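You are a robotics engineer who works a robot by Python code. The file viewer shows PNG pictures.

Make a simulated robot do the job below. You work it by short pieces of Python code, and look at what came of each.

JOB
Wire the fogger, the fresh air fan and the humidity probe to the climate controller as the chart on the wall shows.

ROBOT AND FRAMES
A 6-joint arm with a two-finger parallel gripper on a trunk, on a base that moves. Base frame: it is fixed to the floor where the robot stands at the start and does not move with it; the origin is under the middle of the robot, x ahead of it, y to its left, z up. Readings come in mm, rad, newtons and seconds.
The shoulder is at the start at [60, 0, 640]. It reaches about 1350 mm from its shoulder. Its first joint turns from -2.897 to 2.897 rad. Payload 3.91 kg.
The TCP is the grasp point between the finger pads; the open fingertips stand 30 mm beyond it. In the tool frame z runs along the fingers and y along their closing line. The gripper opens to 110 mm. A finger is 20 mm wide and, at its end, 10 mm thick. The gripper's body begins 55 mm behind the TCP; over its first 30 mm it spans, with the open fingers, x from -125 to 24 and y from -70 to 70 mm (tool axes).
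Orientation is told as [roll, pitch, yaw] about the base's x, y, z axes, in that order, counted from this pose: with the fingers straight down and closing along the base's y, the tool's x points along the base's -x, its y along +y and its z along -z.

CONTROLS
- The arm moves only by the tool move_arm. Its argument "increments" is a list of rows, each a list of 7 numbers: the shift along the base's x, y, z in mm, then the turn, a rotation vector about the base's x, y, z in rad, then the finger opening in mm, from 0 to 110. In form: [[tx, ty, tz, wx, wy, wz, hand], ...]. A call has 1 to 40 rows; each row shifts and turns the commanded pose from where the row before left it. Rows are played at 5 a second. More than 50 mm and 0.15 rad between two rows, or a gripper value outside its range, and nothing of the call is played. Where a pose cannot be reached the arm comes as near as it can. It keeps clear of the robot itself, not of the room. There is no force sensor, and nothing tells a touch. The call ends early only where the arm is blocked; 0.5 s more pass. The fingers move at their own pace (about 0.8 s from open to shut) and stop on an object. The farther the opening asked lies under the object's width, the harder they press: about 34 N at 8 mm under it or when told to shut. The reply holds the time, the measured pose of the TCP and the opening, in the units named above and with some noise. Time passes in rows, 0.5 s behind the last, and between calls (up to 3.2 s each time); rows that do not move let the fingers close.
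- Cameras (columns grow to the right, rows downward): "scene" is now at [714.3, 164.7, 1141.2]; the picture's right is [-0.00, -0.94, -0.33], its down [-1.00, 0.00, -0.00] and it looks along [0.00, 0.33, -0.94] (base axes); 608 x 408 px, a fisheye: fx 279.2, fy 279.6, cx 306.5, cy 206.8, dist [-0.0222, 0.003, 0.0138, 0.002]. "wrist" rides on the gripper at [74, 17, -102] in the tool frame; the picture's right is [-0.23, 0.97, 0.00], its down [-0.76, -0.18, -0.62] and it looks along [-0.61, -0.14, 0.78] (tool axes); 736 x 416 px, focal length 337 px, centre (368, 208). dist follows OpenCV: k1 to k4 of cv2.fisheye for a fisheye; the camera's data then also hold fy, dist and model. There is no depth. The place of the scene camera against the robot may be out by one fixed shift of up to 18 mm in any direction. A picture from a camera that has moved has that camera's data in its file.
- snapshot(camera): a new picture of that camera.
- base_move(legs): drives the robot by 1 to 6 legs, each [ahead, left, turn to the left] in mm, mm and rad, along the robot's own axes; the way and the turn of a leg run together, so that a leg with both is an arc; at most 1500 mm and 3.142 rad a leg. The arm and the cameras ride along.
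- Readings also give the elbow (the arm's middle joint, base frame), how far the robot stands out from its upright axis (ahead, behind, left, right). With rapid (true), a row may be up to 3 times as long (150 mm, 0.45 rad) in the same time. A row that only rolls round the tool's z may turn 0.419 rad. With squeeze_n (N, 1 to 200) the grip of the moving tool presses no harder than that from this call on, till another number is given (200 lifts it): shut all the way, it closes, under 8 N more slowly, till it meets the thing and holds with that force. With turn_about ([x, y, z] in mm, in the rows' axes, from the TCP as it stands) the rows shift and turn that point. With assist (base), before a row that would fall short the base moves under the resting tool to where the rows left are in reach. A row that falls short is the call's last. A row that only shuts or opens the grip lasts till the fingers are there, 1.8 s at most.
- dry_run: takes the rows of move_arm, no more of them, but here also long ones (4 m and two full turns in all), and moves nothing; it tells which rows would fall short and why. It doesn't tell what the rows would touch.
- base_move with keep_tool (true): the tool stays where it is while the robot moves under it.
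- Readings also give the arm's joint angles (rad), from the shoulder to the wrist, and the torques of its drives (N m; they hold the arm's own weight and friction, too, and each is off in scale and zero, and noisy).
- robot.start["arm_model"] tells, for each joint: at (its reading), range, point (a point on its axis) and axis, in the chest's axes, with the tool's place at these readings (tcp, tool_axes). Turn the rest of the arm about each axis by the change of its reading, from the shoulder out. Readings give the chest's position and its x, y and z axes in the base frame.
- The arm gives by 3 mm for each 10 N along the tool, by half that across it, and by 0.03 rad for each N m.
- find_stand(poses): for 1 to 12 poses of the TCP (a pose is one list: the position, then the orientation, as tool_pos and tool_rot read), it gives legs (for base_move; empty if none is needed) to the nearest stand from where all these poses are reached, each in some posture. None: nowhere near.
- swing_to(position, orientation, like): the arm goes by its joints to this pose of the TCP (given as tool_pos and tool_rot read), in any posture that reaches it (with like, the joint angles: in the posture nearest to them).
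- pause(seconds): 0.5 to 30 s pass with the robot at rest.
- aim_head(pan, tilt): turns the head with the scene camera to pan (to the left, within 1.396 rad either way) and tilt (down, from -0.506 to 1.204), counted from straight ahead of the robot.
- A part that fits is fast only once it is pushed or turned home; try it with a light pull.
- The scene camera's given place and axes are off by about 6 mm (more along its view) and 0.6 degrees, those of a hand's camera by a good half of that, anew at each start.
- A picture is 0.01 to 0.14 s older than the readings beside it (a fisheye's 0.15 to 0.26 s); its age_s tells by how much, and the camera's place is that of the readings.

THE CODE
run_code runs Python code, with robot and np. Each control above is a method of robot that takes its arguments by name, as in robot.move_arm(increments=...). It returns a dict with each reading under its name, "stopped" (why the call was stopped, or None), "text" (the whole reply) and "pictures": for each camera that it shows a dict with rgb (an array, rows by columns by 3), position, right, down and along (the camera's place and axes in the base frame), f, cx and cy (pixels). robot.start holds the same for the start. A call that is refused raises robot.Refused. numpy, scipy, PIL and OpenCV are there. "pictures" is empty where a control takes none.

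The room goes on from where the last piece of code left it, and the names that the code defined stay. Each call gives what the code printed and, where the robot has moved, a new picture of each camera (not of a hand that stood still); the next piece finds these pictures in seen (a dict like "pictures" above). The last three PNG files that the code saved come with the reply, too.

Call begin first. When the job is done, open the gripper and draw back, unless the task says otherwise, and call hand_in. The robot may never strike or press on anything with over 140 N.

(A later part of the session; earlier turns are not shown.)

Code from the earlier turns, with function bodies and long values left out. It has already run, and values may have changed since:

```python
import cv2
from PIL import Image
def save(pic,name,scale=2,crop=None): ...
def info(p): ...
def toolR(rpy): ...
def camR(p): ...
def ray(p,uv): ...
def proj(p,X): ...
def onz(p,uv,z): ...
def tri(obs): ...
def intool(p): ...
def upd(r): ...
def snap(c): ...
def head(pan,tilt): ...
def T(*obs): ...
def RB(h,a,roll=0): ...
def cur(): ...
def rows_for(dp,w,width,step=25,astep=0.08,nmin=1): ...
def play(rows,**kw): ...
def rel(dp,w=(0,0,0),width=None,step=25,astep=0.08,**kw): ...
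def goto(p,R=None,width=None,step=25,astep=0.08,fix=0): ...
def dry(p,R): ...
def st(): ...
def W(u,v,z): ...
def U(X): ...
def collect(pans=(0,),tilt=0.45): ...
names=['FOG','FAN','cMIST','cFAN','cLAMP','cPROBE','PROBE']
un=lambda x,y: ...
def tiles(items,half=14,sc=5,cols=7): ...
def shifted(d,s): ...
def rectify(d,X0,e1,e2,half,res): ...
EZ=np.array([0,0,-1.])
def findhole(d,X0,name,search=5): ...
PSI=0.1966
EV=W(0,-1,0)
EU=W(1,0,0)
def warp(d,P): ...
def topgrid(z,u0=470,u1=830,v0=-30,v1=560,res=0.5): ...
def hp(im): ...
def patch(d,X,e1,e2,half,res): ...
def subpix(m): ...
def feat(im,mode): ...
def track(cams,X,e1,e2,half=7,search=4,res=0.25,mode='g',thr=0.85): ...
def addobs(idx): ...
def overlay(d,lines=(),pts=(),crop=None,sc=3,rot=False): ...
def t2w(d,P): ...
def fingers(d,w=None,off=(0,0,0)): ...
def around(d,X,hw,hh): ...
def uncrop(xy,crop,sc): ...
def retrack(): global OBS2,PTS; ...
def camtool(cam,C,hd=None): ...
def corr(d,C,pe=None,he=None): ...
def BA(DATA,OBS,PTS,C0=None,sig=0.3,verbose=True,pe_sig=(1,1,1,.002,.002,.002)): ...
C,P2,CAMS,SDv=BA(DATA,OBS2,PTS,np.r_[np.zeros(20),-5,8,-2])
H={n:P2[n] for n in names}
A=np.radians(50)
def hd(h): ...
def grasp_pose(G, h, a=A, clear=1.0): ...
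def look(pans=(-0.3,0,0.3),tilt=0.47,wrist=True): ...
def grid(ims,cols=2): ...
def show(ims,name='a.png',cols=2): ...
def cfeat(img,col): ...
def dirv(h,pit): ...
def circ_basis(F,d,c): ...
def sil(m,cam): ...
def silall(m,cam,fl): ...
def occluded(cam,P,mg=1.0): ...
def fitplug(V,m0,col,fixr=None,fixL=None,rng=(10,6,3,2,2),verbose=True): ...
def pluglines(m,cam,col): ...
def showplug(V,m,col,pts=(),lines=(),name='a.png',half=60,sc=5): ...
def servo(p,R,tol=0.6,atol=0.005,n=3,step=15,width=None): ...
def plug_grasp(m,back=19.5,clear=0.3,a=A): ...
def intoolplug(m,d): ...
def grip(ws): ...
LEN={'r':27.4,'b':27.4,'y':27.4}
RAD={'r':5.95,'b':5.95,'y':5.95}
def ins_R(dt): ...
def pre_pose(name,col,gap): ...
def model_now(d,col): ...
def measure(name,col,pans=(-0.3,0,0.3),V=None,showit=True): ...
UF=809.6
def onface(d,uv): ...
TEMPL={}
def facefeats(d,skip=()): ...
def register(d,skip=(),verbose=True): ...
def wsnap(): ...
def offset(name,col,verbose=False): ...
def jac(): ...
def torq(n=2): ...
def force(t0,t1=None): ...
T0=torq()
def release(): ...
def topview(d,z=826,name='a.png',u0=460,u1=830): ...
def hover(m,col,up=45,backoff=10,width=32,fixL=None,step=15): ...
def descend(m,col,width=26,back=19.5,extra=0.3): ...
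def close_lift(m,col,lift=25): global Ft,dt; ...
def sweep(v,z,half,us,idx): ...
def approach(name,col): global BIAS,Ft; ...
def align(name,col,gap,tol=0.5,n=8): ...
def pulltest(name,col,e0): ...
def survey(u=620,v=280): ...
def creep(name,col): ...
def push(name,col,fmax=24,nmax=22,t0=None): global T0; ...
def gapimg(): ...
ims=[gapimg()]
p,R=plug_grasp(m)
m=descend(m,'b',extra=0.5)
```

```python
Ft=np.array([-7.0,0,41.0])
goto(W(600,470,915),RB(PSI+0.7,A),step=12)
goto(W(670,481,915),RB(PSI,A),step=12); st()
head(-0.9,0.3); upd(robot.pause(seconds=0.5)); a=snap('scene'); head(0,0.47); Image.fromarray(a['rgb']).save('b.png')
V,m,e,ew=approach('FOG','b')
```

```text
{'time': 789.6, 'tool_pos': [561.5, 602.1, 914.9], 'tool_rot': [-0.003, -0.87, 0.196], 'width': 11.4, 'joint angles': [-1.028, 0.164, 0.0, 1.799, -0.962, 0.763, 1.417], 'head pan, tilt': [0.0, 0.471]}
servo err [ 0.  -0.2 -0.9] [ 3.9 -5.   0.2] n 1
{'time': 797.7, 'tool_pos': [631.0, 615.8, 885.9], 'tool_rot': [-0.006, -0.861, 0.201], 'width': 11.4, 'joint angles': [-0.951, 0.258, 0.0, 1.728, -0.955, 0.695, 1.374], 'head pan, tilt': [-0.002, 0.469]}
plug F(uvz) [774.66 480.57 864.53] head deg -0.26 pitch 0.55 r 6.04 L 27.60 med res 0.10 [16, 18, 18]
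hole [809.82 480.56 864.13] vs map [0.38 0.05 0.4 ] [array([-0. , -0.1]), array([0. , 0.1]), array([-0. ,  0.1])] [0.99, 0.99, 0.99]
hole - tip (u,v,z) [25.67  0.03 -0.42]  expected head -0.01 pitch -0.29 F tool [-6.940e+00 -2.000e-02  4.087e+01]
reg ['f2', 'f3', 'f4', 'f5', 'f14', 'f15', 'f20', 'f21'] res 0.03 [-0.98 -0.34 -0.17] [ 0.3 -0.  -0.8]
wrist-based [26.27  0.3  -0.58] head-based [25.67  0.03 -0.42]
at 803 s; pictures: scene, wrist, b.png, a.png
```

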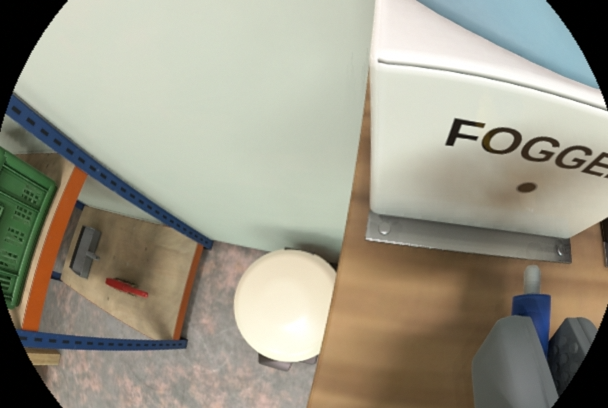

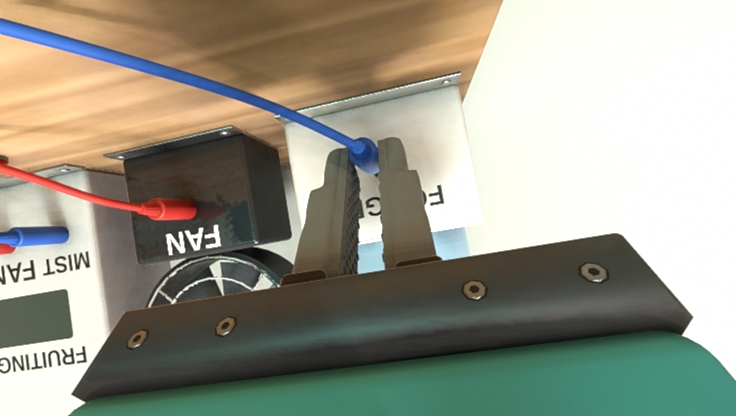

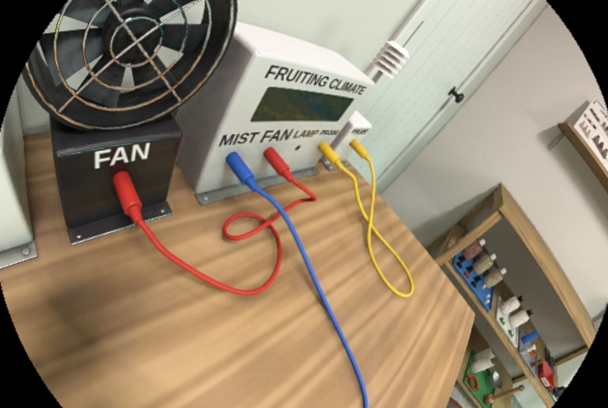

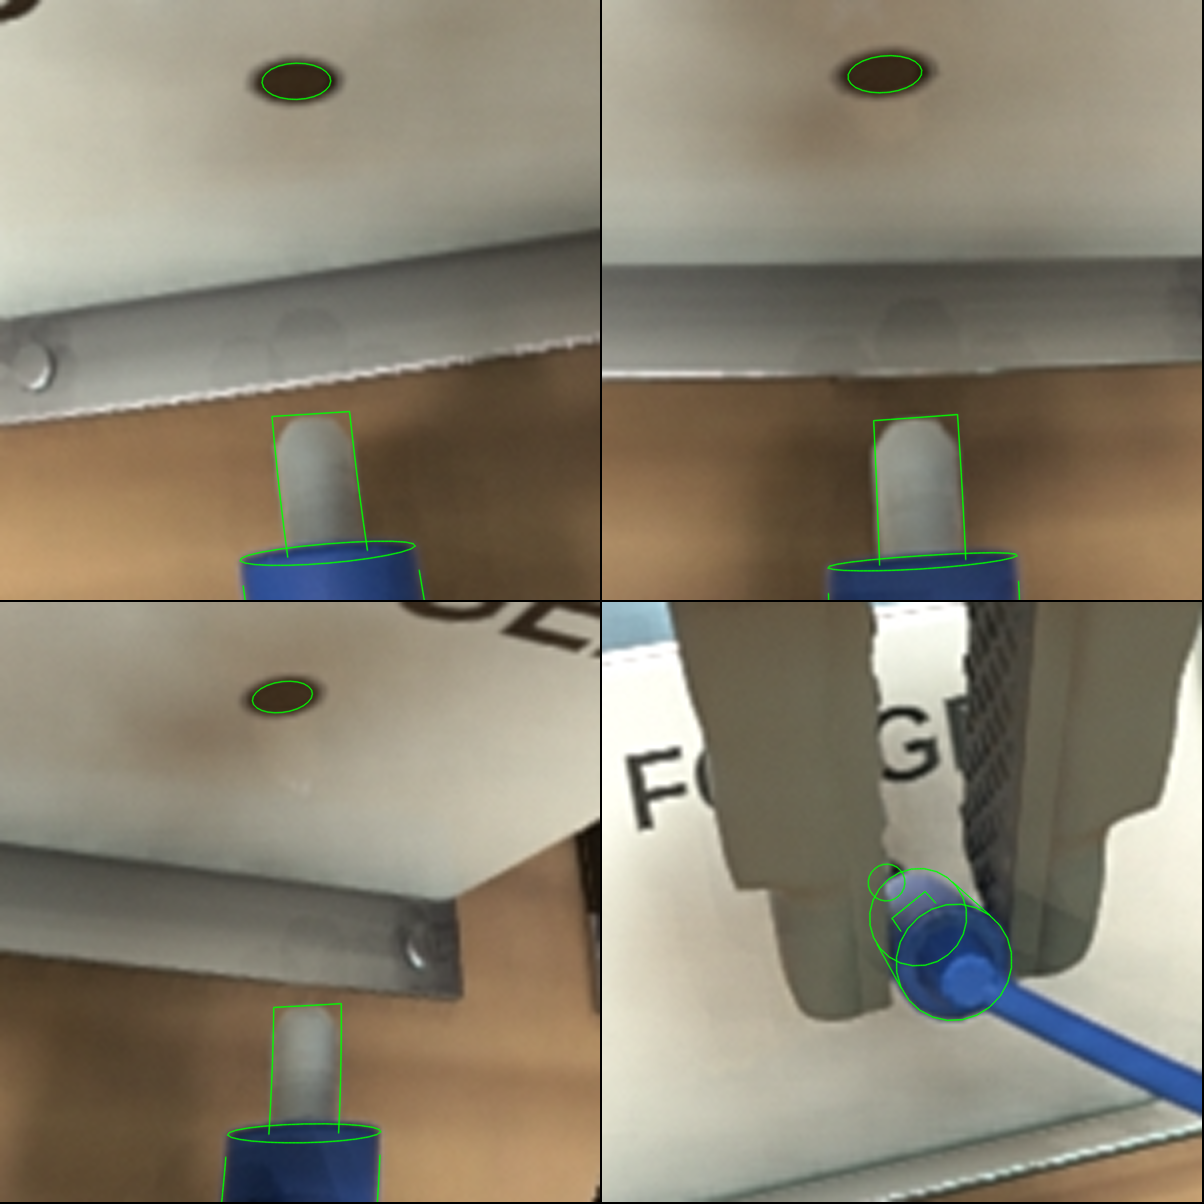

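```python
w=register(V[-1],skip=['FOG'])
X=W(UF,511,881); im,_,_=patch(w,X,EV,EZ,8,0.2); TEMPL['fF']=(X,cv2.GaussianBlur(feat(im,'g'),(0,0),2)); Image.fromarray(im).resize((324,324)).save('b.png')
w=register(V[-1],skip=['FOG'])
BIAS=np.array([-0.2,-0.3,0.15])
head(0,0.47)
rel(W(ew[0]-5,ew[1],ew[2]),step=4)
offset('FOG','b',verbose=True)
e=align('FOG','b',2.0)
ok,t0=creep('FOG','b'); print(ok)
if ok: e,F_=push('FOG','b',t0=t0,fmax=21)
```

```text
reg ['f2', 'f3', 'f4', 'f5', 'f14', 'f15', 'f20', 'f21'] res 0.03 [-0.98 -0.34 -0.17] [ 0.3 -0.  -0.8]
reg ['f2', 'f3', 'f4', 'f5', 'f14', 'f15', 'f20', 'f21'] res 0.03 [-0.98 -0.34 -0.17] [ 0.3 -0.  -0.8]
reg ['f2', 'f3', 'f4', 'f14', 'f20', 'f21'] res 0.07 [-0.08 -0.47  1.5 ] [ 0.4 -0.1 -0.8]
  e [ 5.54 -1.15  0.29] axis deg [-0.06 -0.28] tq [-0.11, -41.85, 1.01, -19.56, -0.61, -0.2, 0.09] w 11.4
  e [ 5.55 -1.16  0.25] axis deg [-0.06 -0.28] tq [0.32, -42.12, 1.17, -20.82, -0.68, -0.12, 0.0] w 11.4
  e [ 2.45  0.27 -0.64] axis deg [-0.08 -0.27] tq [-0.13, -41.06, 0.9, -20.0, -0.61, -0.24, 0.01] w 11.4
  e [2.51 0.47 0.26] axis deg [-0.07 -0.28] tq [0.19, -42.02, 0.61, -20.33, -0.76, -0.17, -0.04] w 11.4
  e [ 2.29  0.21 -0.92] axis deg [-0.08 -0.27] tq [0.61, -41.85, 0.07, -20.97, -0.67, -0.06, 0.17] w 11.4
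  e [ 2.45  0.32 -0.23] axis deg [-0.05 -0.29] tq [0.14, -40.81, 0.34, -20.25, -0.58, -0.18, -0.06] w 11.4
  e [ 2.45  0.32 -0.24] axis deg [-0.05 -0.29] tq [0.94, -42.78, 1.37, -19.43, -0.72, -0.18, -0.03] w 11.4
  e [ 1.19 -0.24 -0.32] axis deg [-0.07 -0.27] tq [1.09, -42.2, 1.14, -20.02, -0.68, -0.13, -0.06] w 11.4
  e [ 0.12 -0.67 -0.64] axis deg [-0.07 -0.28] tq [-0.24, -41.82, 0.98, -19.46, -0.69, -0.1, 0.07] w 11.4
  e [ 0.26  0.01 -0.08] axis deg [-0.06 -0.27] tq [-0.07, -41.45, 1.0, -19.46, -0.89, -0.19, 0.21] w 11.4
  e [-1.47  0.14  0.07] axis deg [-0.02 -0.21] tq [2.61, -39.7, 0.27, -18.31, -0.69, 0.0, 0.06] w 11.4
True
  e [-2.44  0.08  0.23] axis deg [-0.01 -0.22] tq [3.52, -40.07, 0.21, -19.03, -0.8, -0.1, 0.05] w 11.4
   cmd 2 F [ 3.6 -0.6 -2.2]
  e [-3.3  -0.35 -0.08] axis deg [-0.03 -0.4 ] tq [4.11, -39.8, 0.25, -19.12, -1.09, -0.23, -0.08] w 11.4
   cmd 4 F [ 5.8 -0.5 -2.3]
  e [-4.74 -0.2   0.08] axis deg [-0.16 -0.57] tq [6.18, -39.45, 0.18, -21.29, -1.41, -0.58, -0.06] w 11.4
   cmd 6 F [ 9.9  0.2 -1.5]
  e [-7.81  0.34  0.15] axis deg [ 0.08 -0.46] tq [7.2, -38.94, 0.61, -19.36, -1.19, 0.25, 0.06] w 11.4
   cmd 8 F [ 8.1 -2.7 -2.8]
  e [-7.95  0.43  0.16] axis deg [ 0.09 -0.46] tq [7.28, -38.99, 0.32, -19.89, -1.23, 0.38, 0.0] w 11.4
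   cmd 9.5 F [ 8.  -3.1 -2.4]
  e [-9.6   0.42  0.06] axis deg [-0.05 -0.52] tq [5.02, -40.22, 0.58, -21.21, -1.41, -0.26, 0.08] w 11.4
   cmd 11.0 F [ 7.7 -0.8 -0.7]
  e [-9.64  0.42 -0.02] axis deg [ 0.04 -0.58] tq [5.63, -40.14, 0.92, -21.84, -1.35, -0.39, -0.06] w 11.4
   cmd 12.5 F [ 8.4 -0.4 -0.6]
  e [-9.81  0.2   0.1 ] axis deg [-0.15 -0.97] tq [8.19, -38.68, 1.19, -23.3, -2.05, -0.92, 0.02] w 11.4
   cmd 14.0 F [15.5  0.6 -0.8]
home
at 827 s; pictures: scene, wrist, b.png, a.png
```

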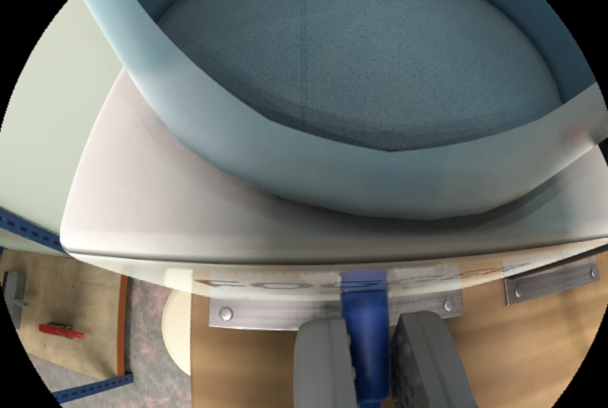

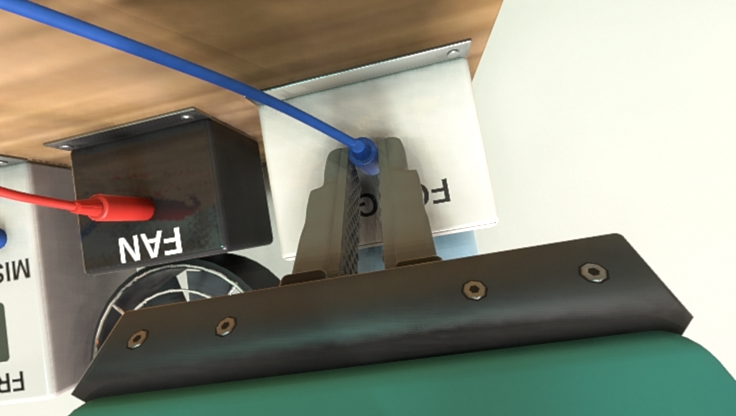

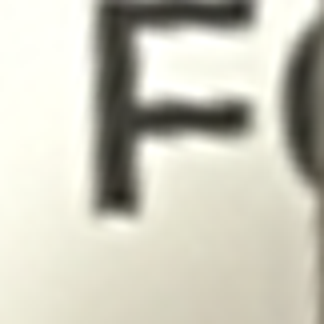

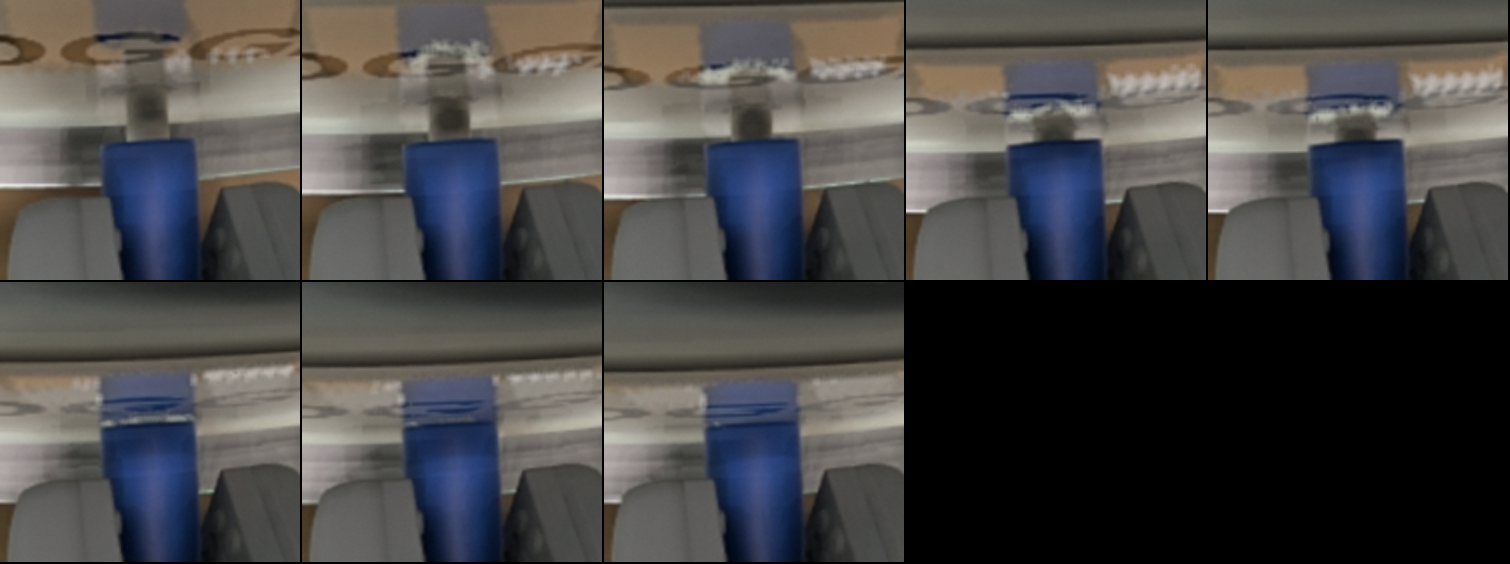

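```python
ims=[gapimg()]
rel(W(-3.5,0,0),step=1)
for i in range(6):
    rel(W(-1.2,0,0),step=1); e2,w=offset('FOG','b'); F_=force(T0,torq()); print('   F',np.round(F_,1))
    if F_[0]<-2.5: break
ims.append(gapimg())
rel(W(3.5,0,0),step=1); e2,w=offset('FOG','b'); print('   F',np.round(force(T0,torq()),1)); ims.append(gapimg())
show(ims,cols=3)
```

```text
e [-9.39  0.19 -0.06] axis deg [ 0.12 -0.23] tq [2.42, -41.01, 0.86, -17.86, -0.51, 0.54, 0.13] w 11.4
   F [-1.1 -1.9 -2.4]
  e [-9.73  0.34  0.17] axis deg [ 0.02 -0.11] tq [1.43, -40.57, 0.48, -17.66, -0.34, 0.35, 0.0] w 11.4
   F [-1.2 -1.9 -2.6]
  e [-10.19   0.82   0.06] axis deg [0.12 0.17] tq [-1.04, -41.76, 0.75, -15.51, 0.1, 0.92, 0.12] w 11.4
   F [-6.6 -2.6 -2.9]
  e [-10.02   0.82   0.03] axis deg [0.1 0. ] tq [2.71, -38.28, 1.35, -16.69, -0.3, 0.32, -0.03] w 11.4
   F [ 0.9 -1.5 -4.3]
at 837 s; pictures: scene, wrist, a.png
```

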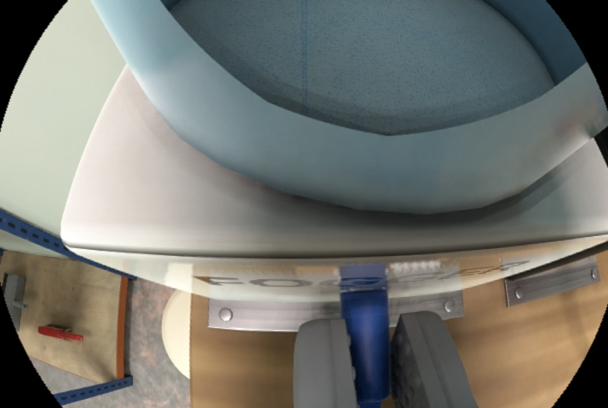

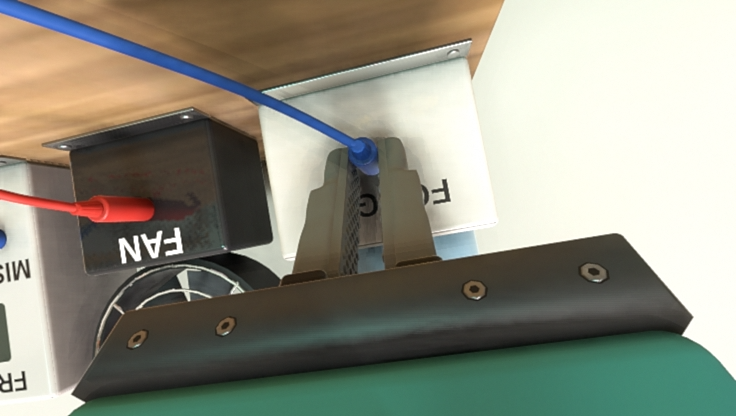

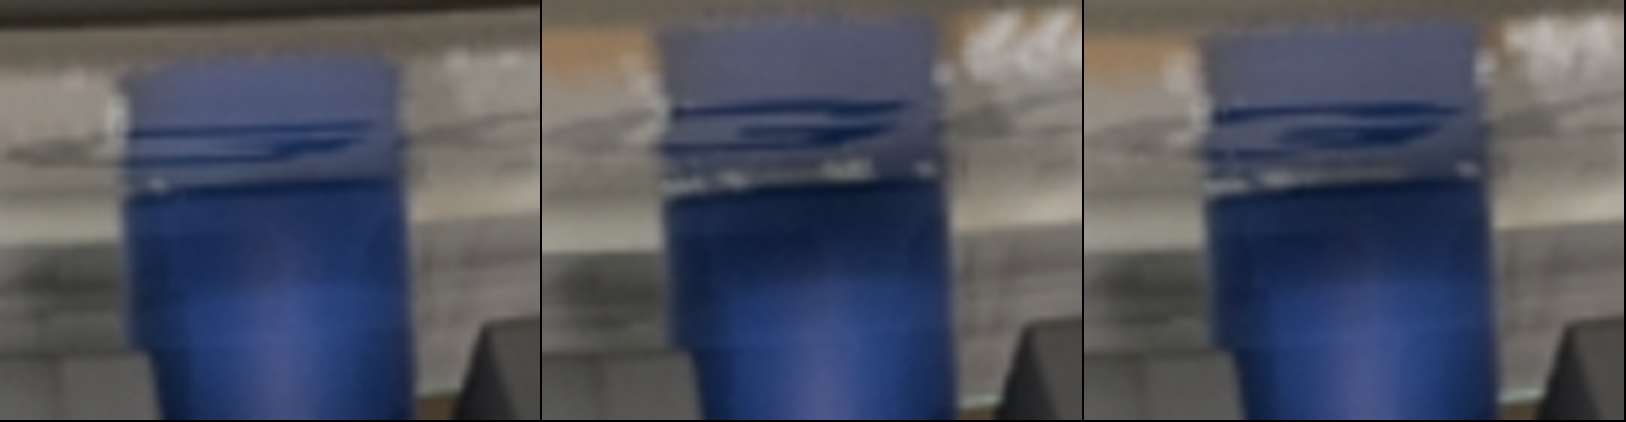

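```python
rel(W(3.5,0,0),step=1); print(np.round(force(T0,torq()),1))
rel(W(-2,0,0),step=1); print(np.round(force(T0,torq()),1))
release()
out=[]
def inspect(v,items):
    goto(W(725,v,935),RB(PSI,np.radians(45)),step=15,width=60)
    V=look((-0.25,0,0.25),tilt=0.4)
    S=[register(d,skip=[n for n in names if n!='cLAMP'],verbose=False) for d in V[:3]]
    for n,col in items:
        m=fitplug(S,np.r_[H[n],PSI,0,RAD[col],LEN[col]],col,rng=(4,3,2,2),verbose=False)
        rear=m[:3]-dirv(m[3],m[4])*m[6]
        print(n,'front-face',np.round(U(m[:3]-H[n]),2),'rear stands out %.2f'%(UF-U(rear)[0]),'head %.1f pitch %.1f'%(np.degrees(m[3]-PSI),np.degrees(m[4])))
        out.append(overlay(S[1],crop=around(S[1],H[n]-12*EU,45,55),sc=4))
inspect(470,[('FOG','b')]); inspect(345,[('FAN','r')]); inspect(225,[('cMIST','b'),('cFAN','r')]); inspect(80,[('cPROBE','y'),('PROBE','y')])
show(out,cols=3)
```

```text
[15.2 -3.  -1.6]
[12.9 -1.  -1.5]
FOG front-face [-0.57 -0.21 -0.16] rear stands out 28.30 head 1.7 pitch -2.7
FAN front-face [-0.06  0.    0.18] rear stands out 27.53 head 0.3 pitch -0.6
cMIST front-face [-0.55  0.11  0.28] rear stands out 28.19 head 0.4 pitch -1.2
cFAN front-face [-0.28  0.06  0.15] rear stands out 27.71 head -0.2 pitch -0.3
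cPROBE front-face [-0.25  0.21  0.13] rear stands out 27.74 head 0.0 pitch 0.1
PROBE front-face [-0.27  0.16  0.04] rear stands out 27.72 head -0.1 pitch -0.8
at 872 s; pictures: scene, wrist, a.png
```

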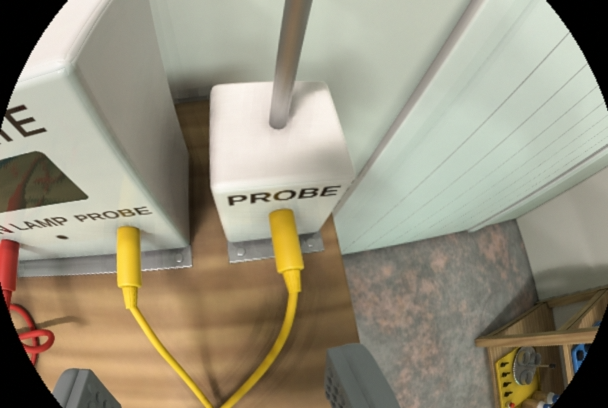

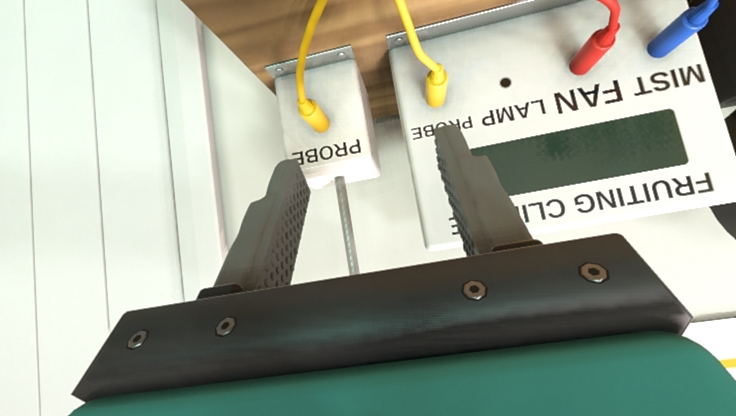

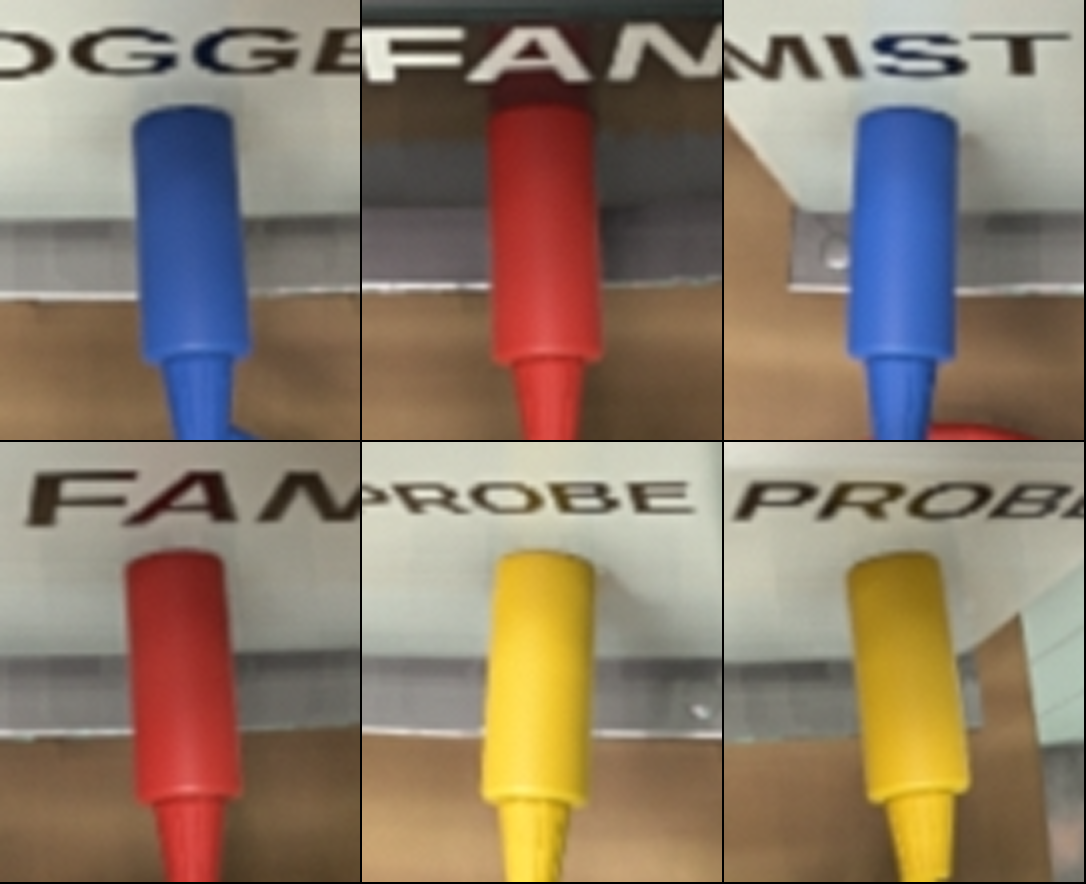

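```python
out=[]
head(0,0.47)
for n in ('cMIST','FOG'):
    v=U(H[n])[1]
    goto(W(725,v-8,935),RB(PSI,A),step=15,width=40)
    goto(W(766,v-8,908),RB(PSI,A),step=6)
    V=look((0,)); out.append(overlay(V[0],crop=around(V[0],H[n]-5*EU,40,40),sc=9))
    rel(W(-40,0,28),step=10)
show(out)
```

```text
at 890 s; pictures: scene, wrist, a.png
```

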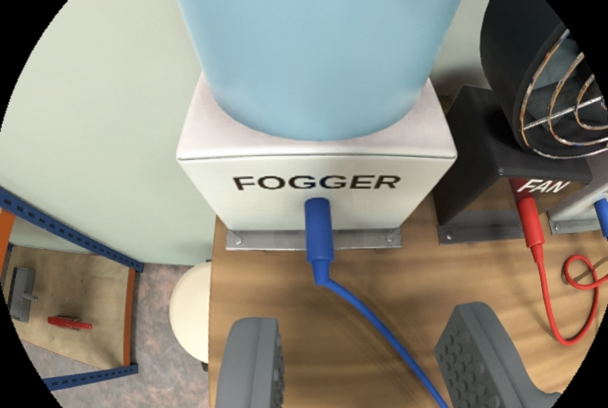

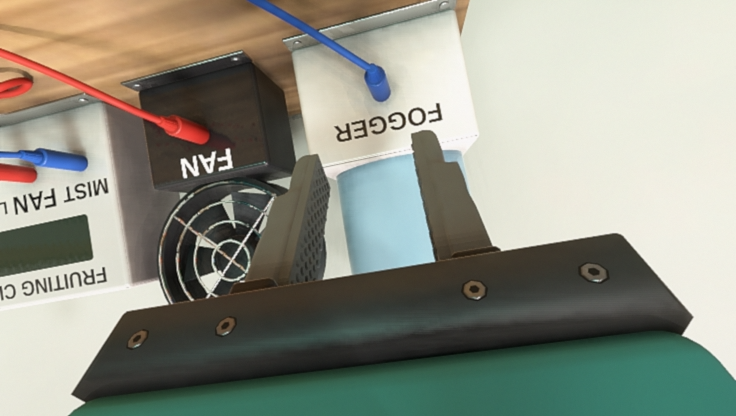

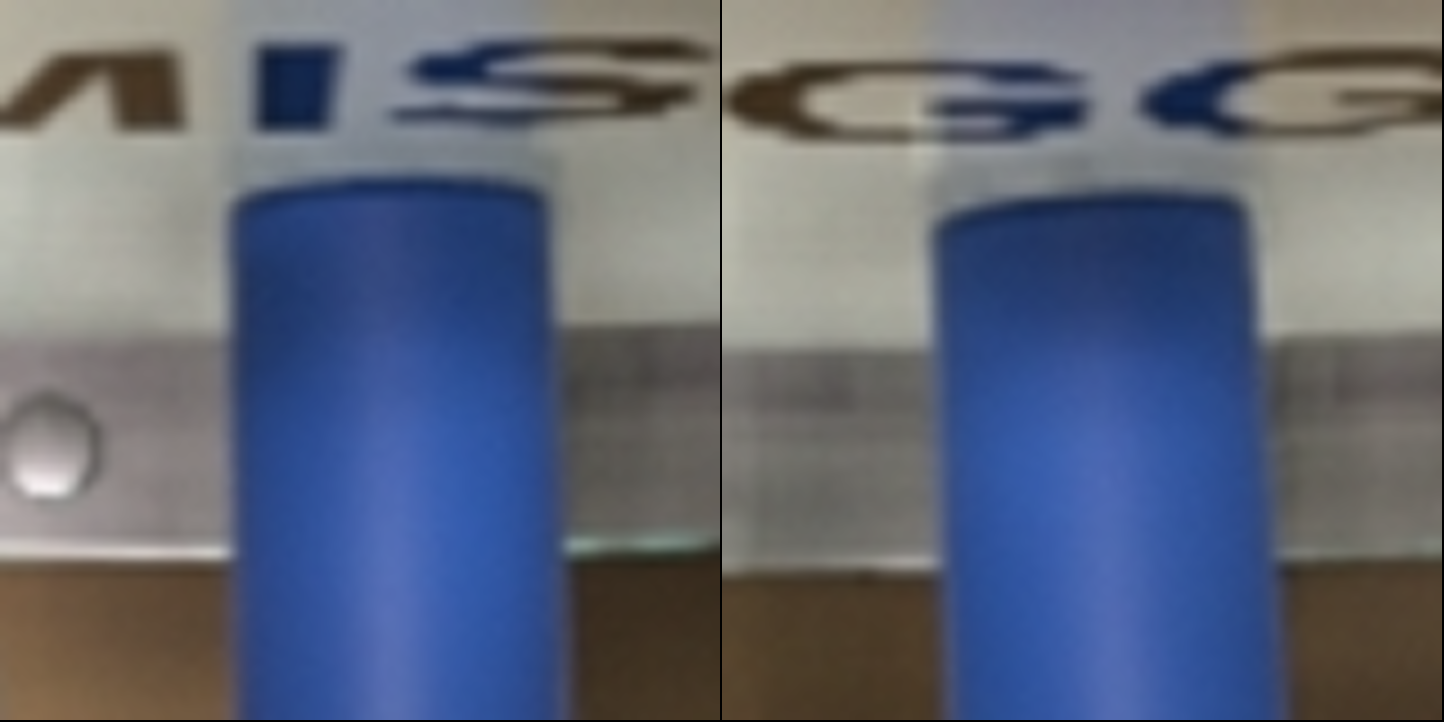

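```python
goto(W(600,330,1100),RB(PSI,np.radians(60)),step=20,width=110)
head(0,0.15); upd(robot.pause(seconds=0.5)); a=snap('scene')
goto(W(560,280,1080),RB(PSI,np.radians(35)),step=20,width=110)
head(0,0.35); upd(robot.pause(seconds=5)); b=snap('scene'); st()
save(a,'a.png',2); save(b,'b.png',2)
```

```text
{'time': 903.3, 'tool_pos': [492.2, 384.7, 1082.8], 'tool_rot': [0.004, -0.615, 0.198], 'width': 110.0, 'joint angles': [-0.85, -0.197, 0.0, 1.813, -0.414, 1.047, 0.773], 'head pan, tilt': [0.0, 0.353]}
at 903 s; pictures: scene, wrist, a.png, b.png
```

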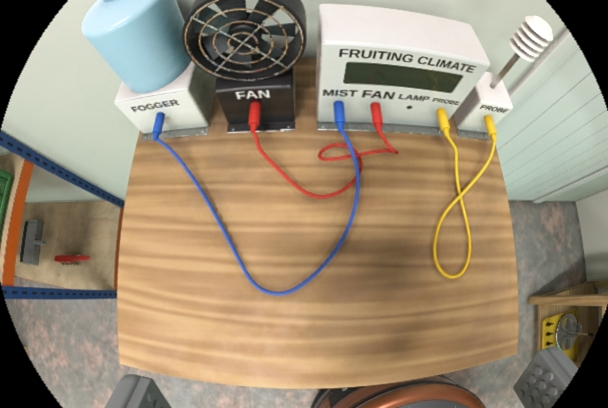

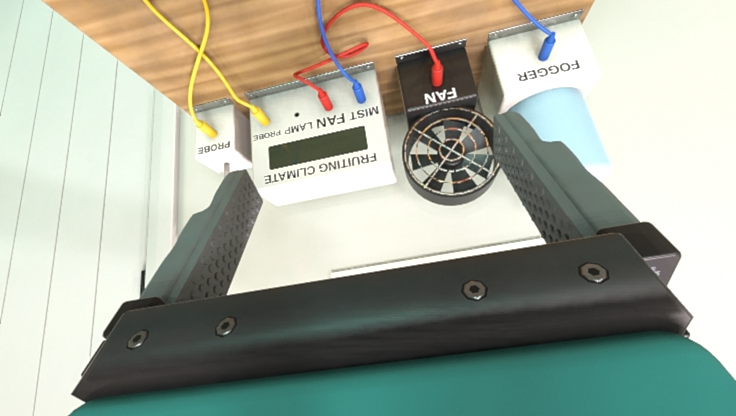

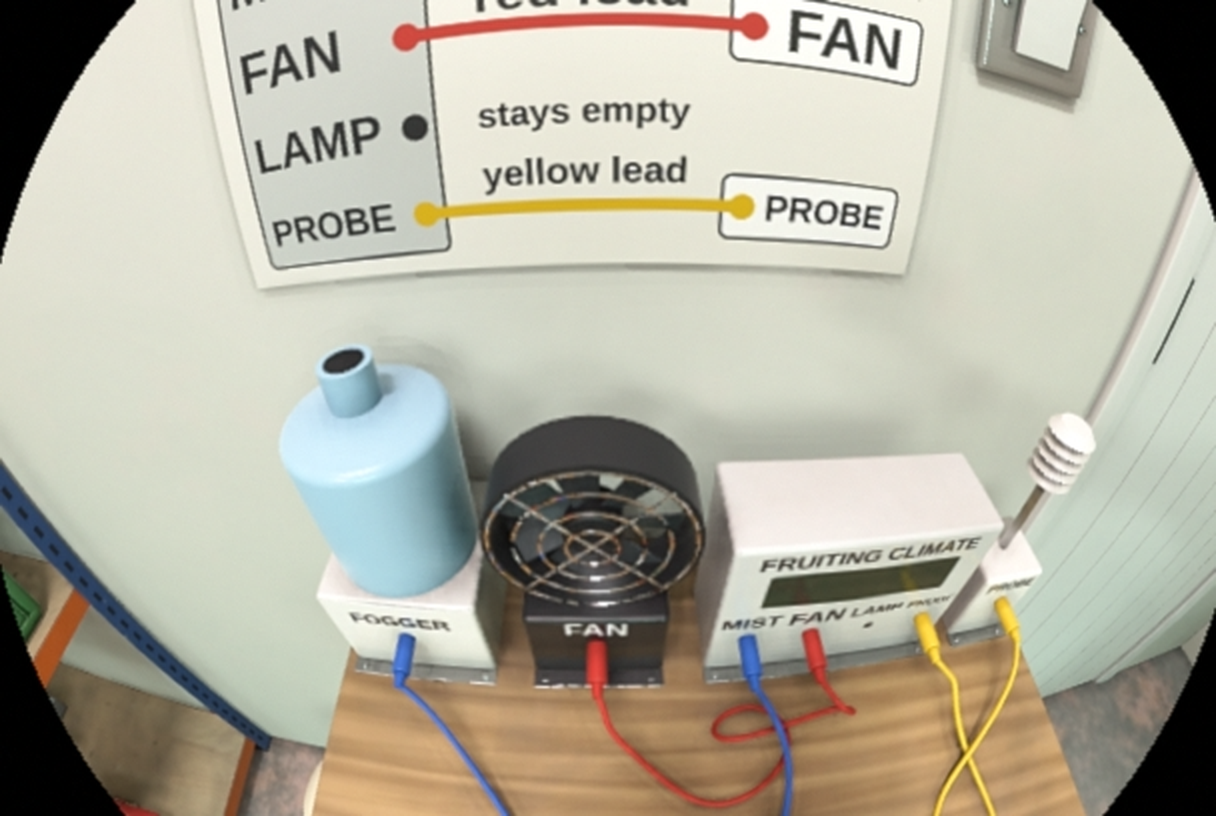

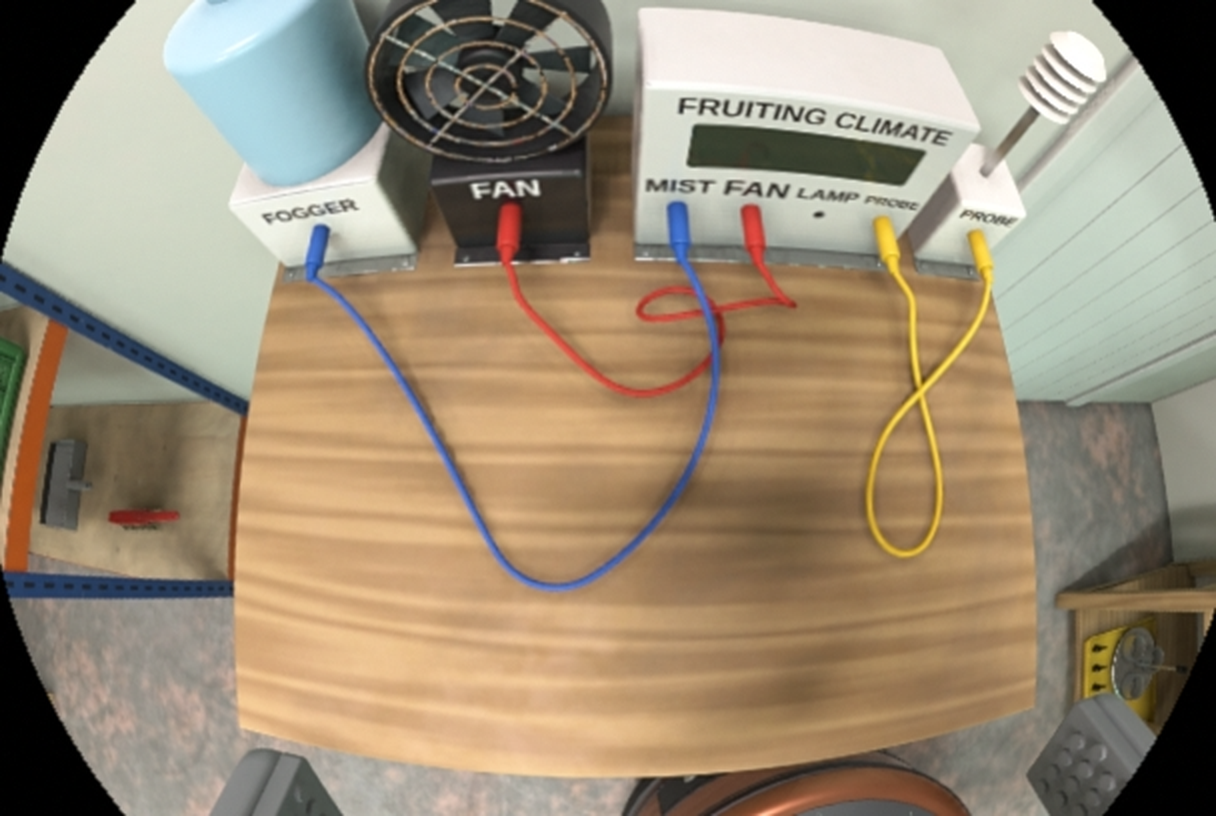

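Request:
hand_in()

```text
Handed in.
```

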